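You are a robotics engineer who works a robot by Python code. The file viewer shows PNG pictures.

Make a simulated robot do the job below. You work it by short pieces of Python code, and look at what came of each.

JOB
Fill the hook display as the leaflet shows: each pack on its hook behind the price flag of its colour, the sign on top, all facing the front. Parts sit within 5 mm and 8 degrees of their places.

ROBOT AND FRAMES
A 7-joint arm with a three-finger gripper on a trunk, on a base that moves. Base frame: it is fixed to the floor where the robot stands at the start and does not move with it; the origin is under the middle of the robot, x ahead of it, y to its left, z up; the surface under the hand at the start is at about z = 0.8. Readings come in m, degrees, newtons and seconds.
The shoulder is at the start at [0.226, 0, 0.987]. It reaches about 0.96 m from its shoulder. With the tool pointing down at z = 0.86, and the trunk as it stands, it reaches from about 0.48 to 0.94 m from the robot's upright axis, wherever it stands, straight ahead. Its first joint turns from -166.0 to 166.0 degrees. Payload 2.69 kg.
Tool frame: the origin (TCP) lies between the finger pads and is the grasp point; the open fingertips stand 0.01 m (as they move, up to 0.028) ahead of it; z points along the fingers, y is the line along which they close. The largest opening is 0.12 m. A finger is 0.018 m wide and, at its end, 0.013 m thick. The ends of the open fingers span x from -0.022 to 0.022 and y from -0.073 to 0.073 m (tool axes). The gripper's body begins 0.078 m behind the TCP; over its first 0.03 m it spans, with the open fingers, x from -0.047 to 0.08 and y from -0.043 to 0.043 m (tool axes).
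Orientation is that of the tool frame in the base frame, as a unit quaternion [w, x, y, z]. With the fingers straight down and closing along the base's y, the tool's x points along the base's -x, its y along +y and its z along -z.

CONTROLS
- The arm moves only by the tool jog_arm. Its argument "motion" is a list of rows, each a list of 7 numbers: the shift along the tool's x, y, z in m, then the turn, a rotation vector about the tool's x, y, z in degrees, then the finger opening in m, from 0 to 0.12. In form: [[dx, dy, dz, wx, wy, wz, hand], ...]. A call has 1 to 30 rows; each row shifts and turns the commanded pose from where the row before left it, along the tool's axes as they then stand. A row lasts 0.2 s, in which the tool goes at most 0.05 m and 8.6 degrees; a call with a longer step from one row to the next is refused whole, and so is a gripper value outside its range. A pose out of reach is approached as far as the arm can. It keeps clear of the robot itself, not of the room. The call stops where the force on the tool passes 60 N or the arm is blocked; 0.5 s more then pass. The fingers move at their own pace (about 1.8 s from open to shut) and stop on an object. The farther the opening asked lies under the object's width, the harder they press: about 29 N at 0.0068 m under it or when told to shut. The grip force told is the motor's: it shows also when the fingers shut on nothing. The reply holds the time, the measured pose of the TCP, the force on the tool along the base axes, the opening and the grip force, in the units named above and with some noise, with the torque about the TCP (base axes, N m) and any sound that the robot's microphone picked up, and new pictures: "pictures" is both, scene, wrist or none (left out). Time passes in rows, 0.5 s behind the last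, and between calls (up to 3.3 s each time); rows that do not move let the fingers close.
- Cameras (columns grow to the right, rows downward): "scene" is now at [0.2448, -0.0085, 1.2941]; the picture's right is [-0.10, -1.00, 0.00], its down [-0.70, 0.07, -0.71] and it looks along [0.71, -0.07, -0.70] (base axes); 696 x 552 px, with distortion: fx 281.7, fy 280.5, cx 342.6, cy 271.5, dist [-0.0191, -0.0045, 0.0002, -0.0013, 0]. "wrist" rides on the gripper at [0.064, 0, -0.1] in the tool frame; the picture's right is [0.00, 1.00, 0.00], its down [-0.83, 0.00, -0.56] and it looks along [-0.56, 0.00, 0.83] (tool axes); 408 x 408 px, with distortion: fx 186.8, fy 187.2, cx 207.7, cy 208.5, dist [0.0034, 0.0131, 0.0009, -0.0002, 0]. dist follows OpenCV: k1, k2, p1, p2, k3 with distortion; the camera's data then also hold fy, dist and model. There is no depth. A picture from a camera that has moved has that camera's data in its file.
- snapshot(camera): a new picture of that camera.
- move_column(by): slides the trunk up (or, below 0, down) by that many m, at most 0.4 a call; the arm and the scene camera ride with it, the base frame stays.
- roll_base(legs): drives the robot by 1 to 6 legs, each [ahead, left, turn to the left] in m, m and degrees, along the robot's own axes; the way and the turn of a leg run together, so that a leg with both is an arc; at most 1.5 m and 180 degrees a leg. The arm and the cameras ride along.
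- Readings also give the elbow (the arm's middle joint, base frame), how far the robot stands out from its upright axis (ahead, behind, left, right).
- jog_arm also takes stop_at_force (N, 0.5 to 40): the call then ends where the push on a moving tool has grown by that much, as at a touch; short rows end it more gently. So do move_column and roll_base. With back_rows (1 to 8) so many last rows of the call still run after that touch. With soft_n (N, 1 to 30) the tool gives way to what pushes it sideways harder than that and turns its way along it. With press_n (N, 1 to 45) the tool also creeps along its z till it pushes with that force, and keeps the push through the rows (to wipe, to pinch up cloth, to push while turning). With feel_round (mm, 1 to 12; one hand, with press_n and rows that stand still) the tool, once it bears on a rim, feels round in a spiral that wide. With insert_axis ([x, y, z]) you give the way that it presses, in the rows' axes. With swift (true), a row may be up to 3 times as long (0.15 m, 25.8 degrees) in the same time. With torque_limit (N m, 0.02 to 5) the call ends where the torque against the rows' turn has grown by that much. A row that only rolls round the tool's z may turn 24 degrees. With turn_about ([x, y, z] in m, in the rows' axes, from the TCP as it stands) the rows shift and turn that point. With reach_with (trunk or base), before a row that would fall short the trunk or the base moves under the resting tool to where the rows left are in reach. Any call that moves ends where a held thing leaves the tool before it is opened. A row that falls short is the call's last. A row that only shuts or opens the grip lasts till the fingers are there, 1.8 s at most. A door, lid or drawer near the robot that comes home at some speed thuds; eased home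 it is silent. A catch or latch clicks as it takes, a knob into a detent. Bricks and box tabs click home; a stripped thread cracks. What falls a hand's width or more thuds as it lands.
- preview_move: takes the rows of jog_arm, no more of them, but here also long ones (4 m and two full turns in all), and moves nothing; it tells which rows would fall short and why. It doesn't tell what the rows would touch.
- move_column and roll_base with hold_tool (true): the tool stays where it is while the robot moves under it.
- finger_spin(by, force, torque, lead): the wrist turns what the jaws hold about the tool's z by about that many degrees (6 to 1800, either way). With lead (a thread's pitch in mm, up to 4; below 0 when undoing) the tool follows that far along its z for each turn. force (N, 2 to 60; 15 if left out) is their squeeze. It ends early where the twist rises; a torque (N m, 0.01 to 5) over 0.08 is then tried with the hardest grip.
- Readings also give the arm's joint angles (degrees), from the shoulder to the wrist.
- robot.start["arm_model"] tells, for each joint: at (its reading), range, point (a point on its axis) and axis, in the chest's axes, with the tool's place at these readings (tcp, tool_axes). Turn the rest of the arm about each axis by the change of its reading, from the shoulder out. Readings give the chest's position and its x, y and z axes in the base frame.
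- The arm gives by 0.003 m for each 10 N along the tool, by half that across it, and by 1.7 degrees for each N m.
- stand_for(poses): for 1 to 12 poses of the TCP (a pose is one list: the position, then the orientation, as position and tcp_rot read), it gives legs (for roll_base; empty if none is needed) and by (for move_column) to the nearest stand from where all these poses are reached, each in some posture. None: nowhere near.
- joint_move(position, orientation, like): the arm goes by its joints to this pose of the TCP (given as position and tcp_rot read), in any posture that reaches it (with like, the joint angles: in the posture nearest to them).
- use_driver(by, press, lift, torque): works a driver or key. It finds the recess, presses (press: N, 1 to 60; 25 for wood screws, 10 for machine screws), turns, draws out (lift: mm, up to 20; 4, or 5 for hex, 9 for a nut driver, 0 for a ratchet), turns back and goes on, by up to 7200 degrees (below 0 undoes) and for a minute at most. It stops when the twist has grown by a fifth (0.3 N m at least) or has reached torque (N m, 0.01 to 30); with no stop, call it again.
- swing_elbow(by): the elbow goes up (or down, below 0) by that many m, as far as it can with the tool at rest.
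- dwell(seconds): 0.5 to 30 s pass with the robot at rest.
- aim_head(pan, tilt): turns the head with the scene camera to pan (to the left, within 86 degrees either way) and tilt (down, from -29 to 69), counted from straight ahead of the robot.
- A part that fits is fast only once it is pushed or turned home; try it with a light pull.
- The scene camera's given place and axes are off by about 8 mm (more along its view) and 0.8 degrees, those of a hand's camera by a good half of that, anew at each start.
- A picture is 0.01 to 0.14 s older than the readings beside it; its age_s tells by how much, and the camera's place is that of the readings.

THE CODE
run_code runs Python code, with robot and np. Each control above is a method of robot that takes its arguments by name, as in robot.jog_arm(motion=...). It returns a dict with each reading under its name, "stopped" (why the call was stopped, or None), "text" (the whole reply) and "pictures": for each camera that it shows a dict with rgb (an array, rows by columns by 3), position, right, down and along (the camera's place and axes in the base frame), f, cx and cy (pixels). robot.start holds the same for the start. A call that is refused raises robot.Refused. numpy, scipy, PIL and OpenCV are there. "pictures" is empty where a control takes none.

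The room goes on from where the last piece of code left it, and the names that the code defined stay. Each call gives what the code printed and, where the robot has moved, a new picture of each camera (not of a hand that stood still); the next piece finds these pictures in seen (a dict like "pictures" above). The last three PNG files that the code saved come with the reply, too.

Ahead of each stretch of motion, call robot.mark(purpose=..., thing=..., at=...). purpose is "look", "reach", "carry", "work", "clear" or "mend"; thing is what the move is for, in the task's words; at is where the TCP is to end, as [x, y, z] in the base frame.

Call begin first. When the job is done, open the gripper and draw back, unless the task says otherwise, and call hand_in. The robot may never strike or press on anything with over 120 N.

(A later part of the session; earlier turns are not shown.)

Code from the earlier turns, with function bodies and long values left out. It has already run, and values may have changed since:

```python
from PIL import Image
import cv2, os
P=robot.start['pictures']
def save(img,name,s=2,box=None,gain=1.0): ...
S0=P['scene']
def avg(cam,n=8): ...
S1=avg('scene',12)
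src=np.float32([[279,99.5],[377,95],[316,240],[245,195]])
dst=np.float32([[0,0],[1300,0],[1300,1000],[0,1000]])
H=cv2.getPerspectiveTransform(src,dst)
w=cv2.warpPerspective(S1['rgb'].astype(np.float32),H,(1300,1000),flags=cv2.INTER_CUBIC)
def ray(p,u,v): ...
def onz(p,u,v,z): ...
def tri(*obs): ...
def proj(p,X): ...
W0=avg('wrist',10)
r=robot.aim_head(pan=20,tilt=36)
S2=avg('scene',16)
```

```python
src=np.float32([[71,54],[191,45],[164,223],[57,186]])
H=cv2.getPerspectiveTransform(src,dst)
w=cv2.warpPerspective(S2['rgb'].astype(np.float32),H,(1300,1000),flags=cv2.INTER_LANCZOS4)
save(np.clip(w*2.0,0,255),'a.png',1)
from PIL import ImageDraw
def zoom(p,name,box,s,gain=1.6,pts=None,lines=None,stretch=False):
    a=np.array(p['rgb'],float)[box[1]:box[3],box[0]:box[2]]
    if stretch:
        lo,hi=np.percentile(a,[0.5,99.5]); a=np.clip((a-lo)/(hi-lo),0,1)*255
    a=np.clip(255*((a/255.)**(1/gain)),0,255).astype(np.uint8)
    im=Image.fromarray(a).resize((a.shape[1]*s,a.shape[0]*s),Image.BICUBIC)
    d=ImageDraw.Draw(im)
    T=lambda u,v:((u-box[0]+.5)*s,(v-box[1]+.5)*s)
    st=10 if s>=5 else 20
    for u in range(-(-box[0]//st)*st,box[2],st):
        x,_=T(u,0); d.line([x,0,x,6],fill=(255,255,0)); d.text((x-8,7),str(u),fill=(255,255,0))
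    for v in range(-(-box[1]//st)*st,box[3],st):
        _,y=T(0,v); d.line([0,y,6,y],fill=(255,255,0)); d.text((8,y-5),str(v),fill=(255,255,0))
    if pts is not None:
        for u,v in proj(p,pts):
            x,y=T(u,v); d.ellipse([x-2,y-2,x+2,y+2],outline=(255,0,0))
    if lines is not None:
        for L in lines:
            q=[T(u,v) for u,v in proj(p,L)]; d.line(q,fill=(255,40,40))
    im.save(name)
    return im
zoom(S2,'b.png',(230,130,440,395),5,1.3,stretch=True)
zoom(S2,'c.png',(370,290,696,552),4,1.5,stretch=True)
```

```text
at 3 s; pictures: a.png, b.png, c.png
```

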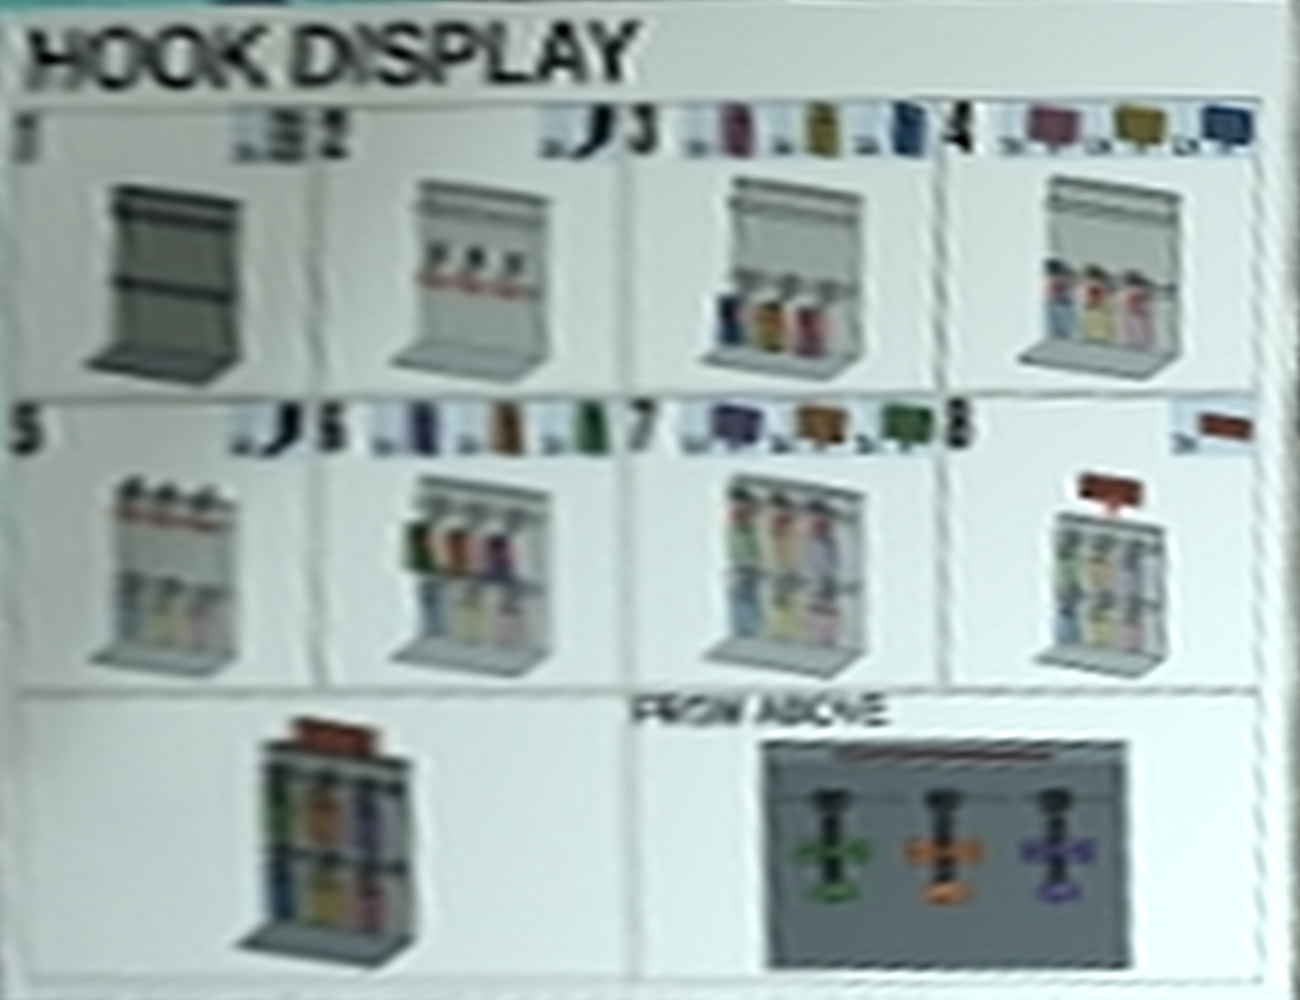

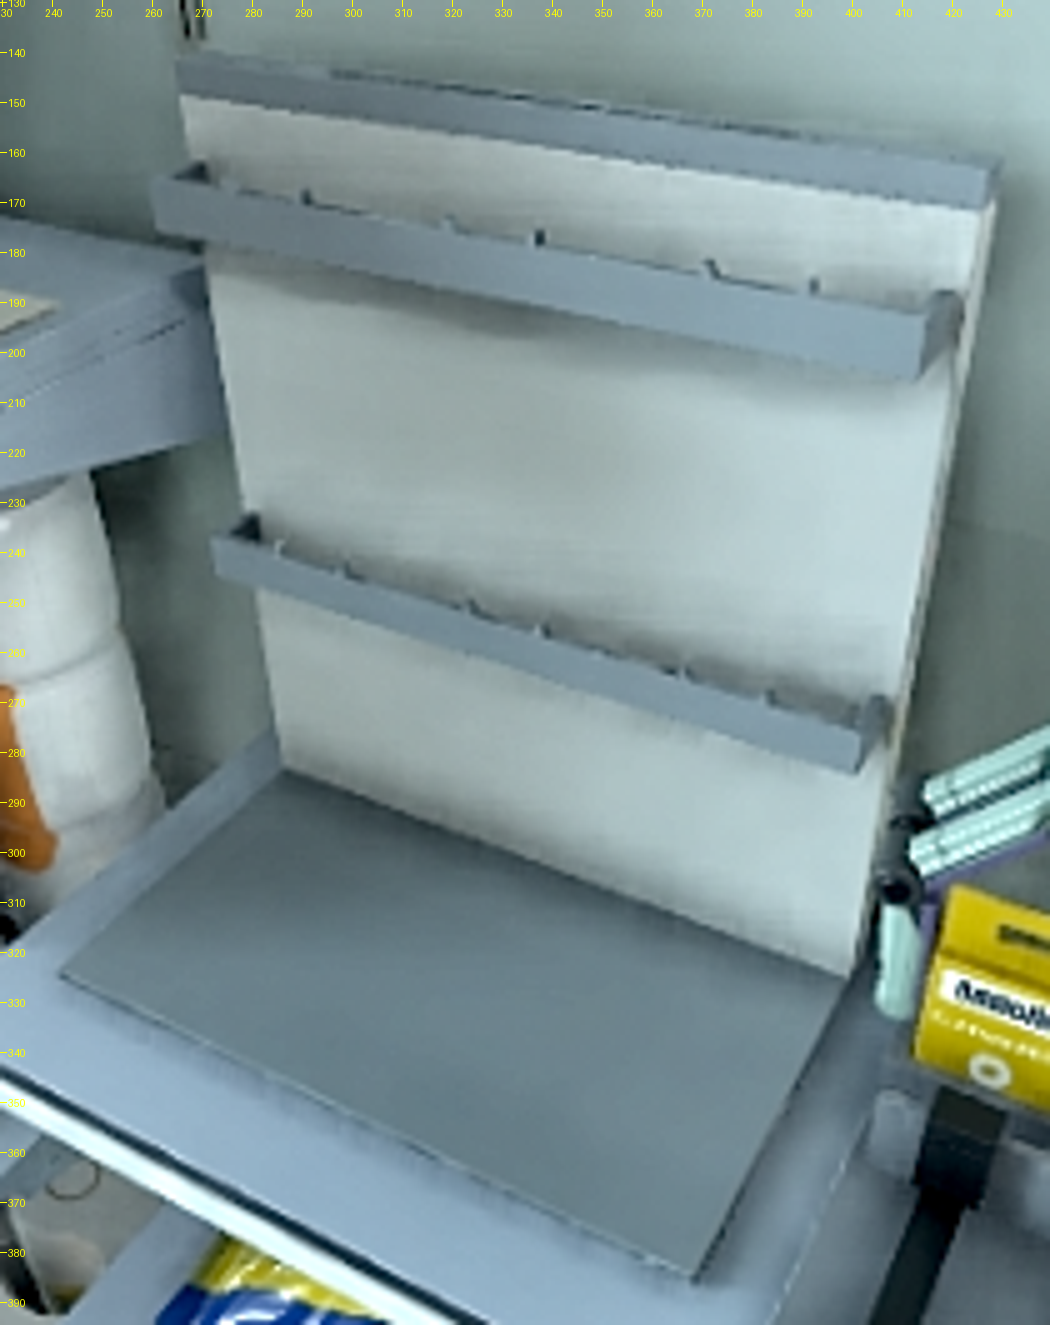

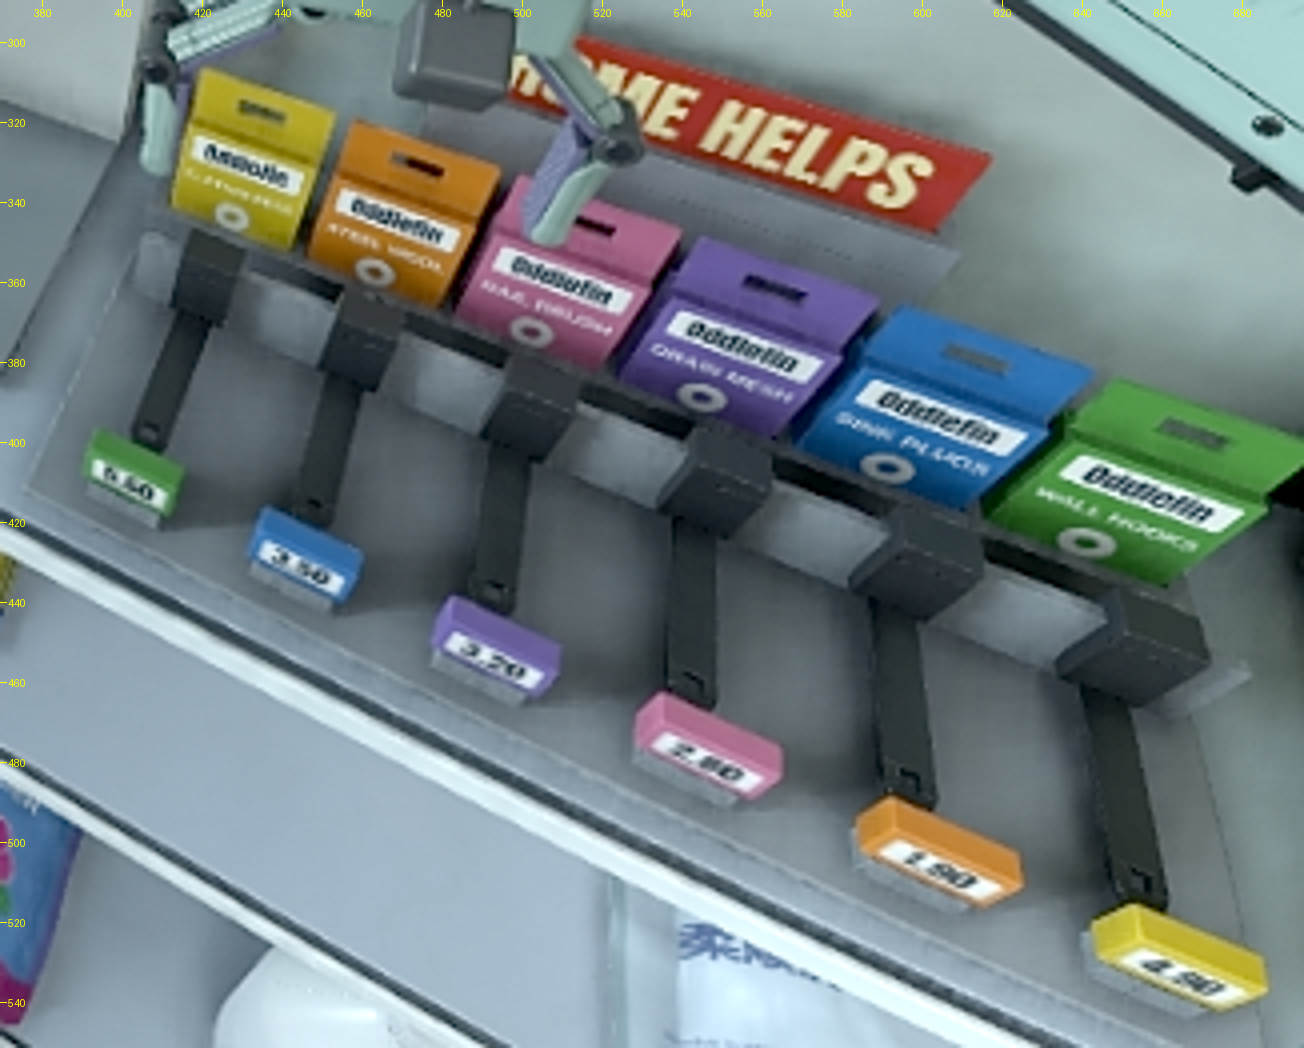

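```python
zoom(W0,'a.png',(150,60,310,260),7,1.5,stretch=True)
zoom(W0,'b.png',(0,20,160,200),8,1.5,stretch=True)
zoom(W0,'c.png',(230,150,408,340),7,1.2,stretch=True)
```

```text
at 3 s; pictures: a.png, b.png, c.png
```

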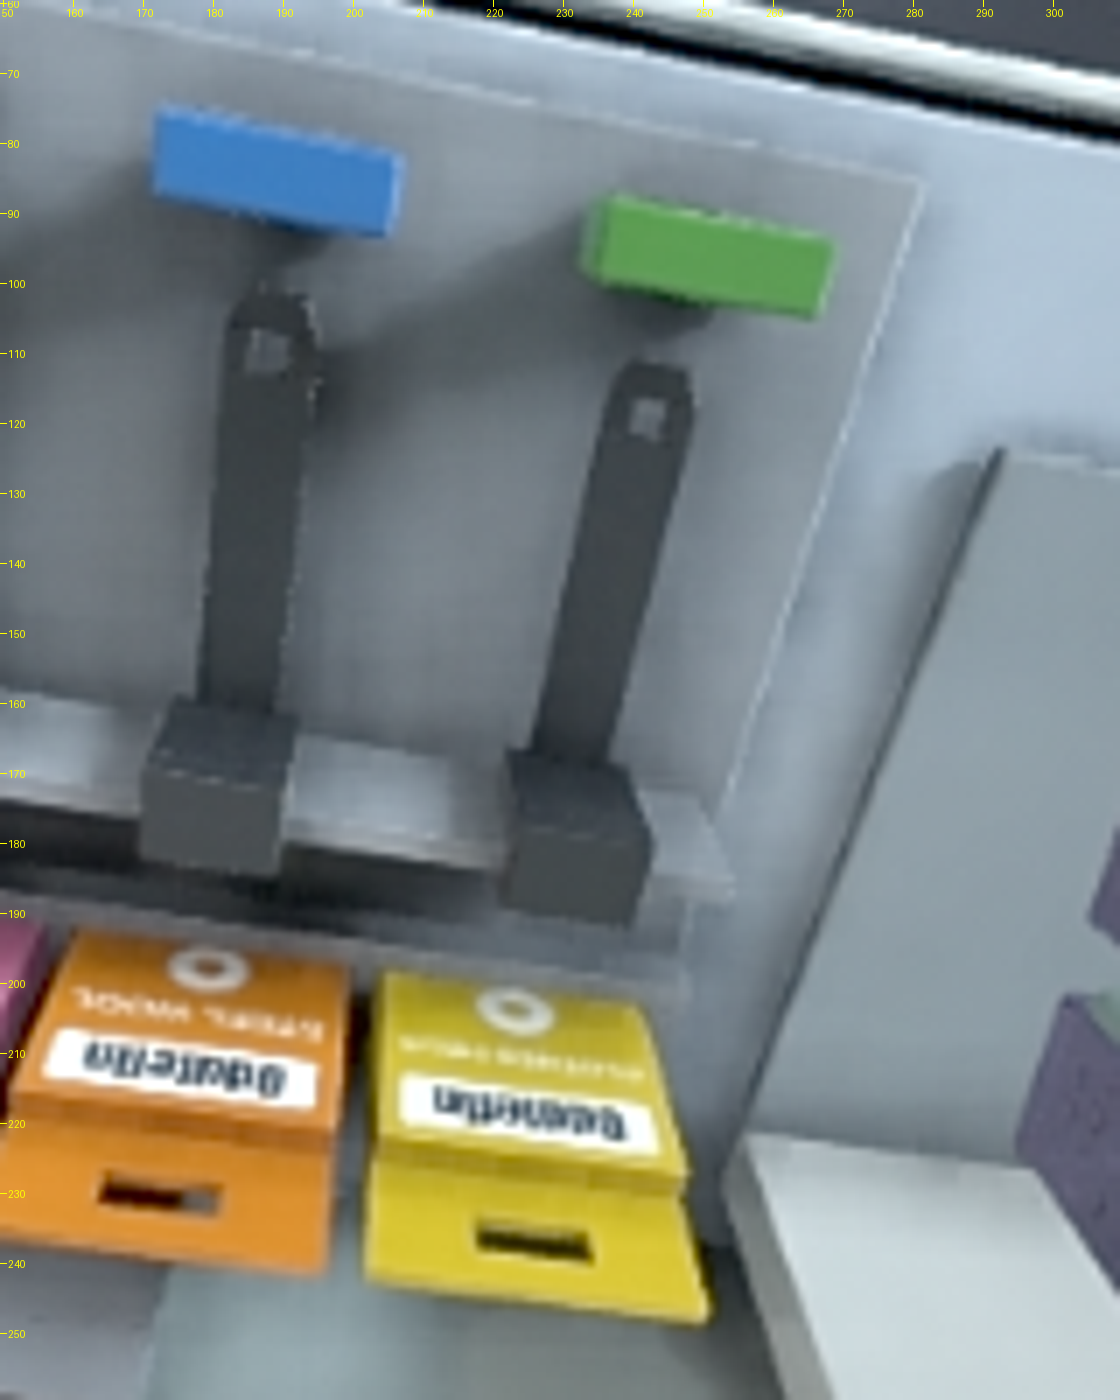

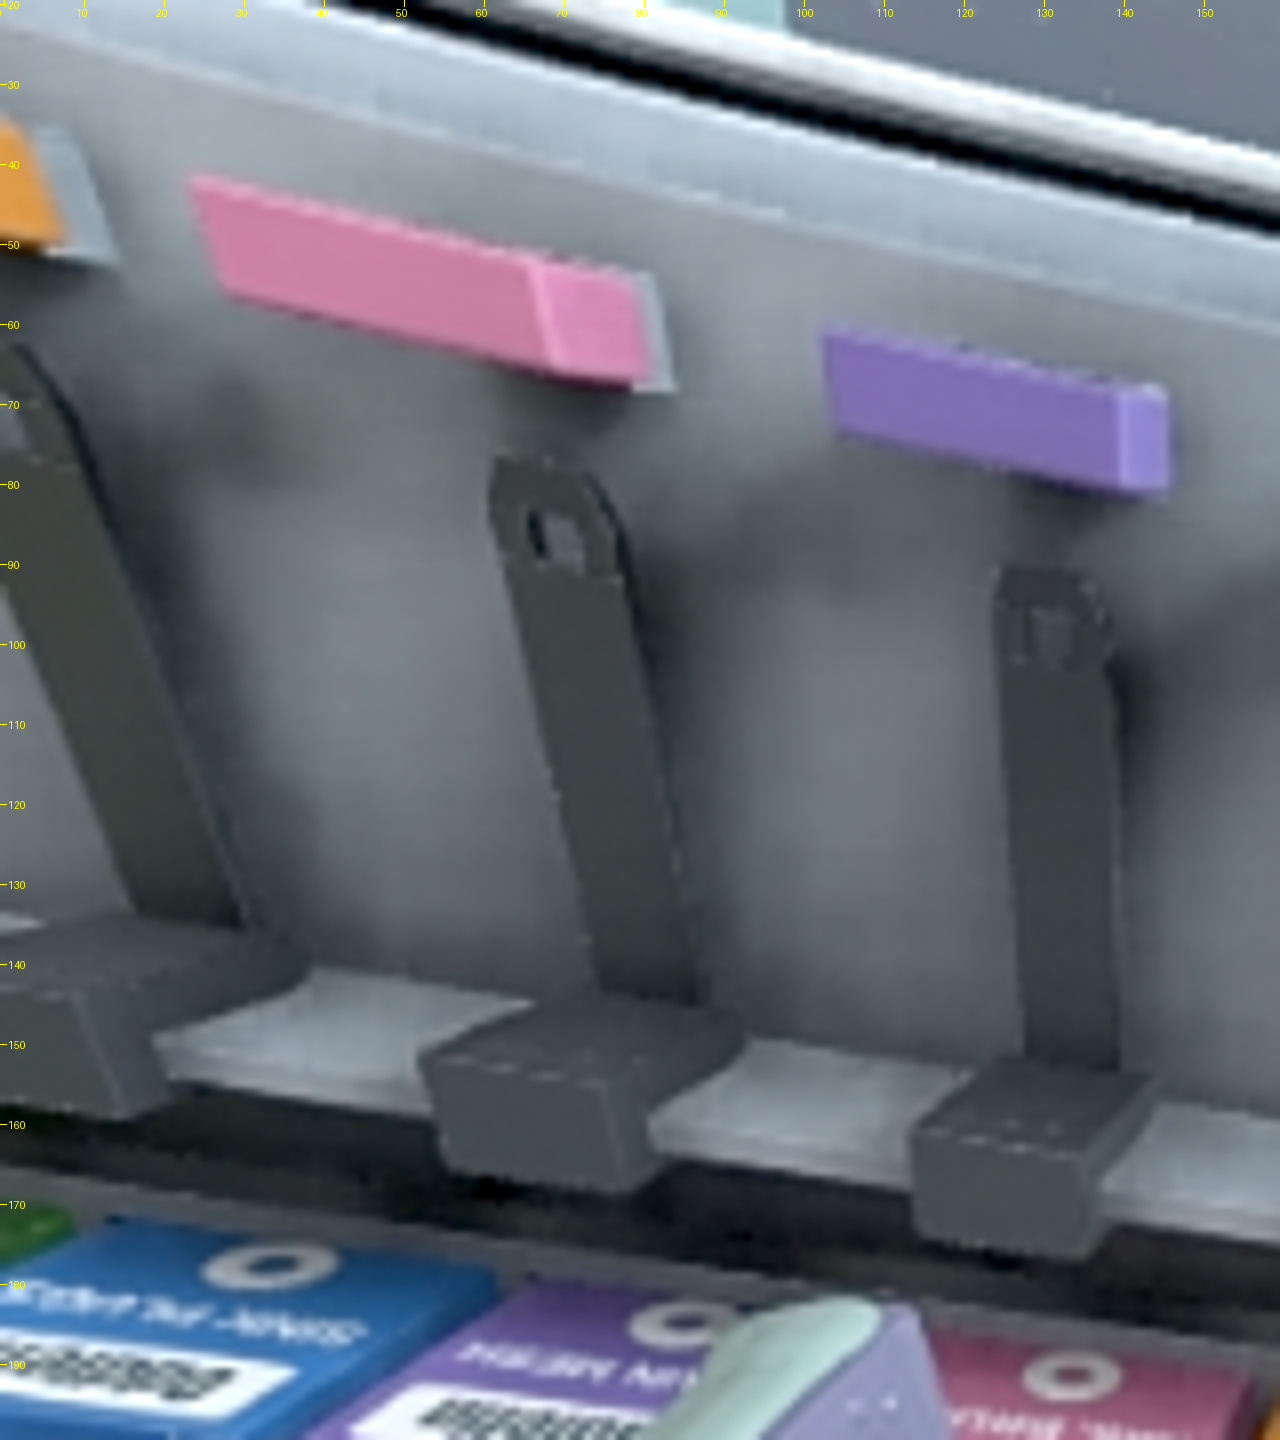

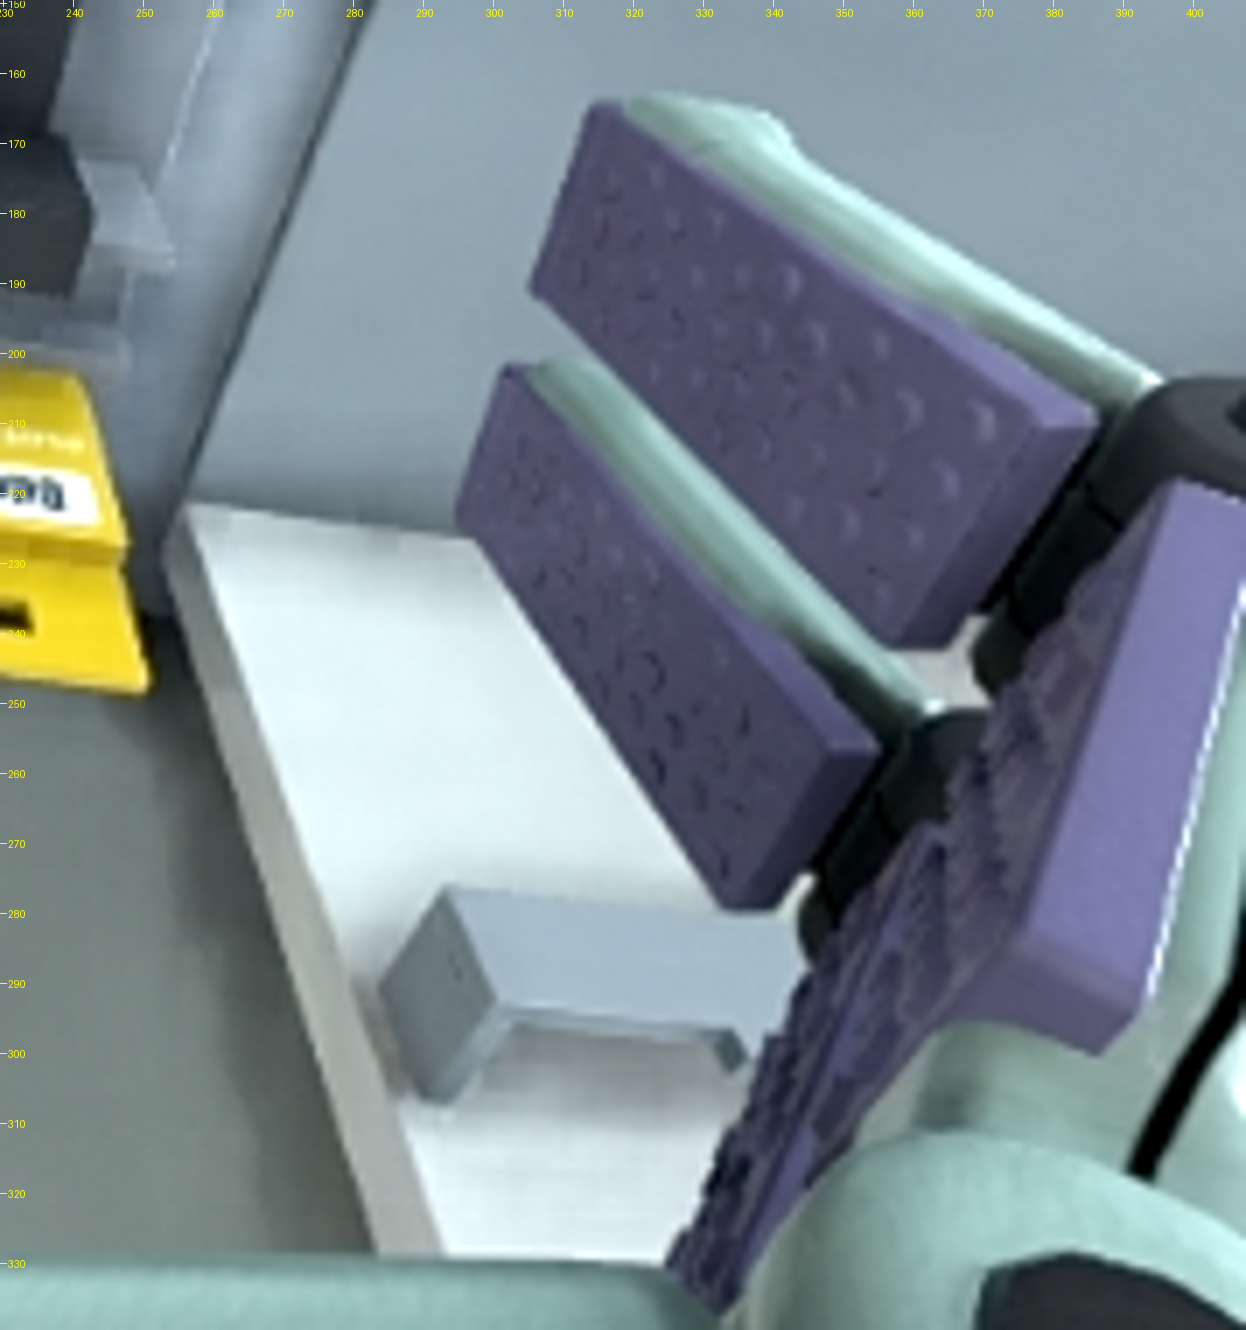

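```python
zoom(S0,'a.png',(280,210,430,380),8,1.5,stretch=True)
zoom(S0,'b.png',(400,210,550,380),8,1.5,stretch=True)
zoom(S0,'c.png',(40,90,310,350),5,1.2,stretch=True)
```

```text
at 3 s; pictures: a.png, b.png, c.png
```

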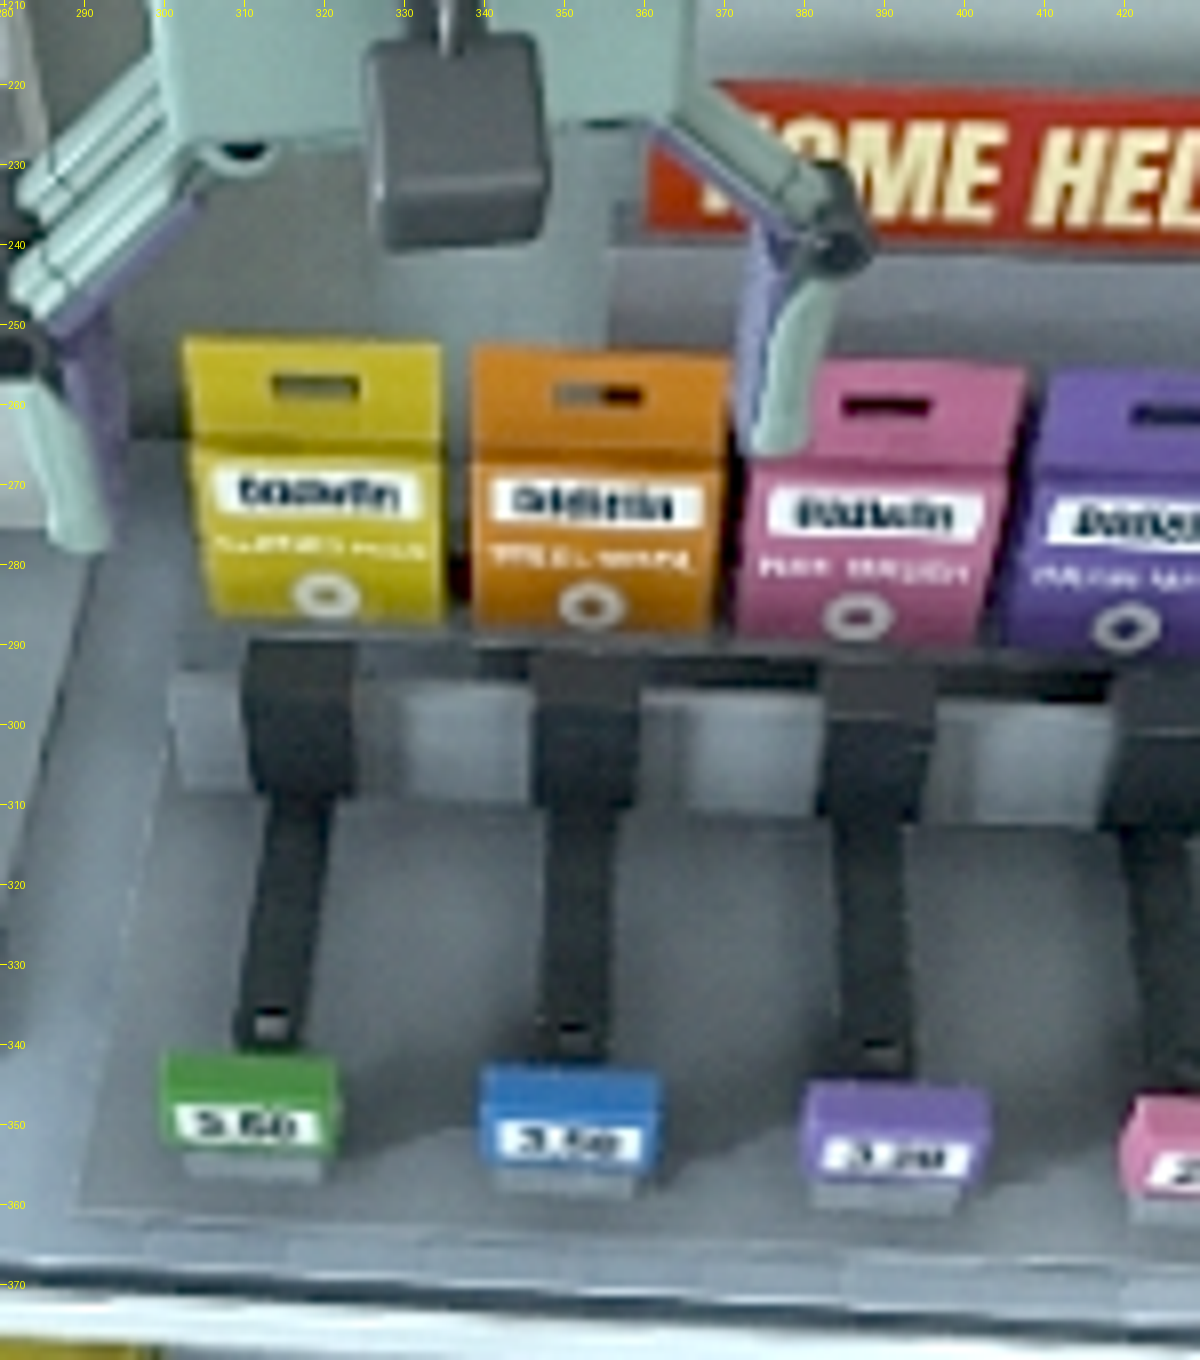

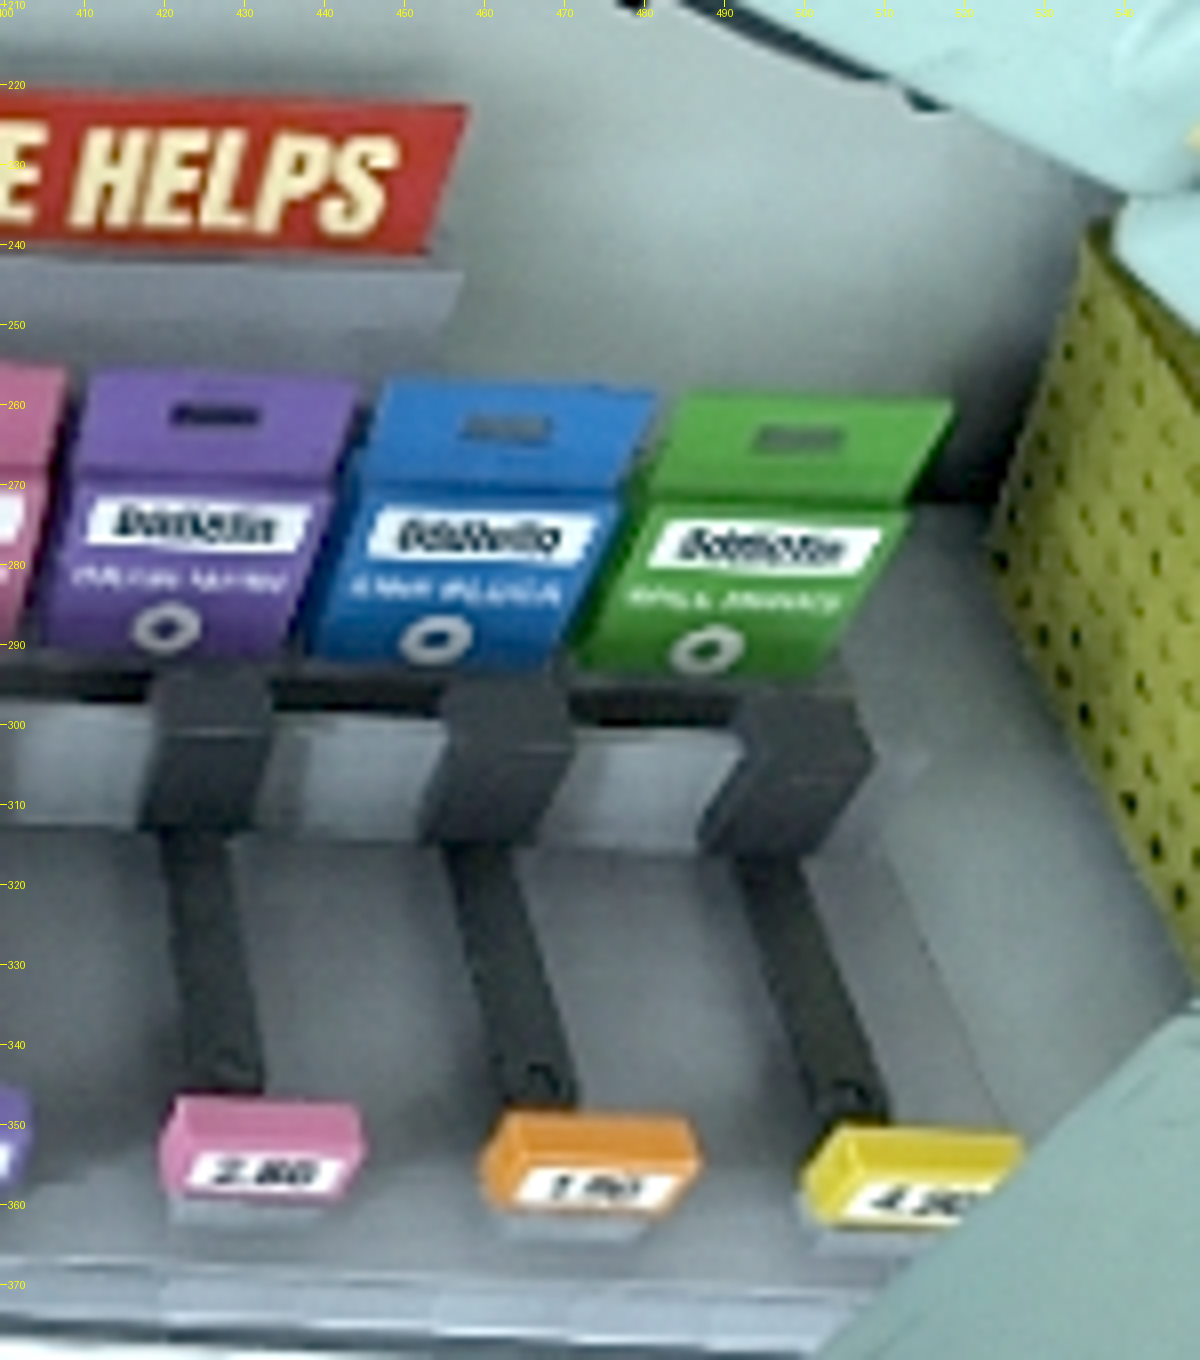

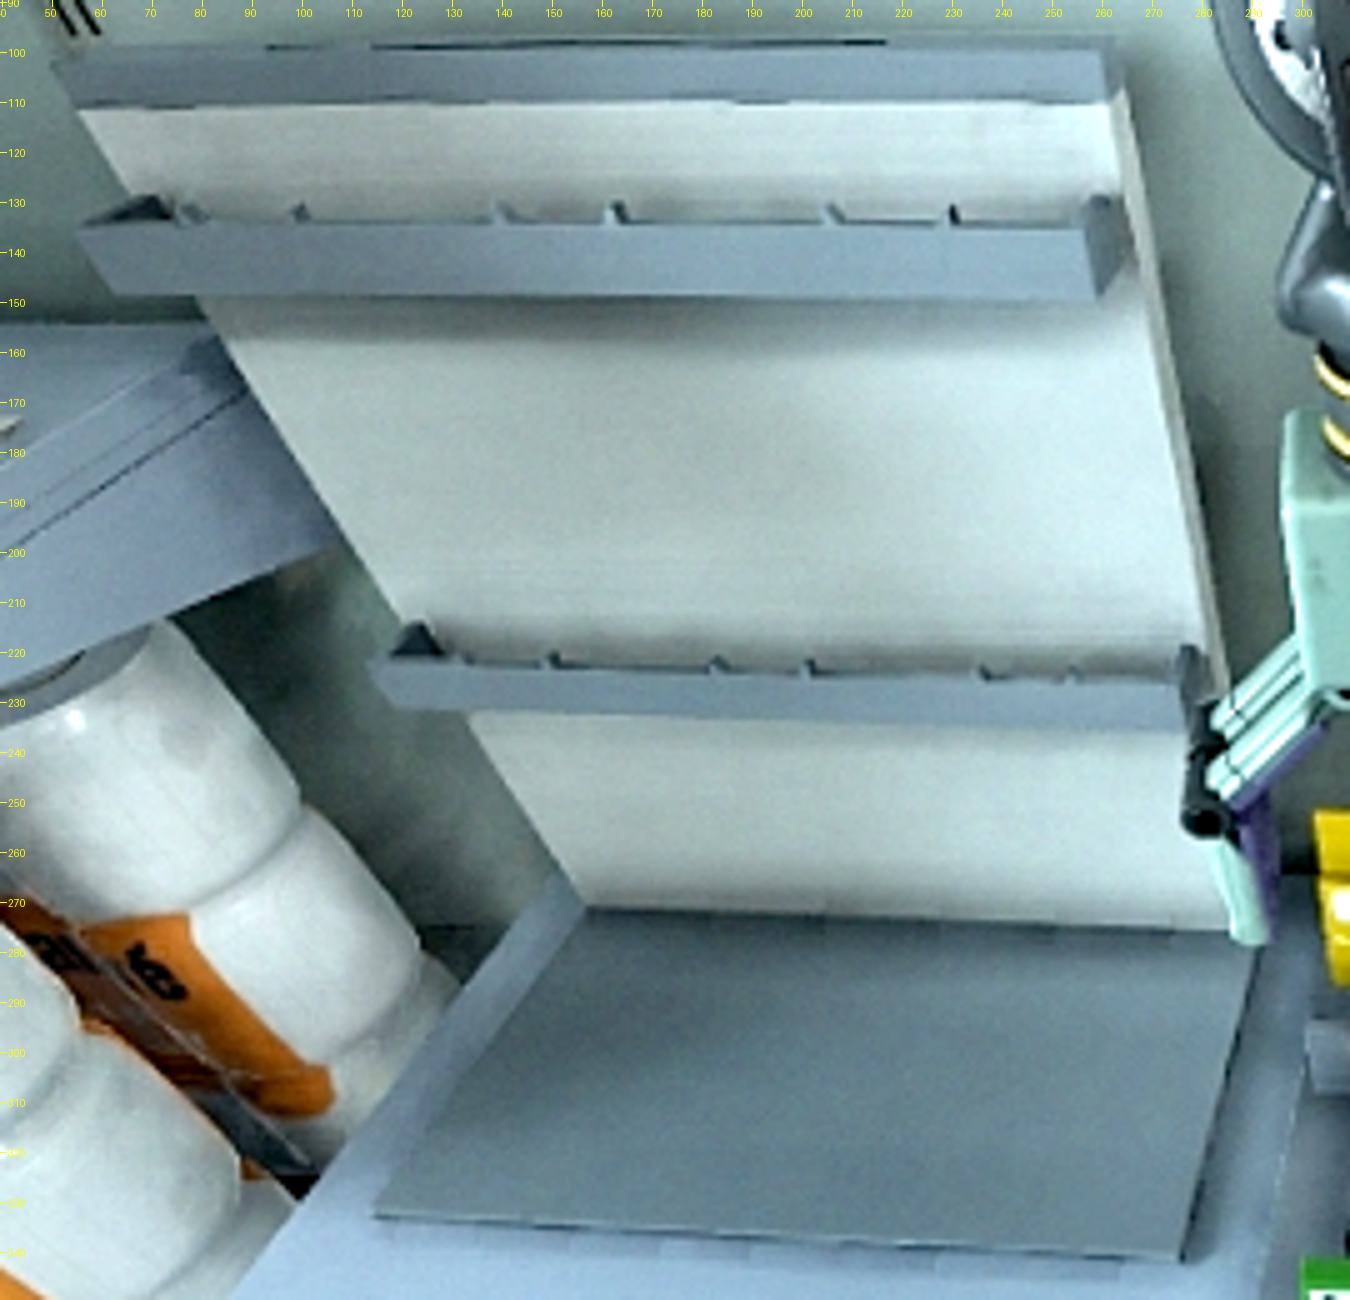

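```python
zoom(S2,'a.png',(370,295,540,475),8,1.6,stretch=True)
zoom(S2,'b.png',(516,310,696,552),6,1.6,stretch=True)
zoom(W0,'c.png',(0,170,210,310),6,1.3,stretch=True)
```

```text
at 3 s; pictures: a.png, b.png, c.png
```

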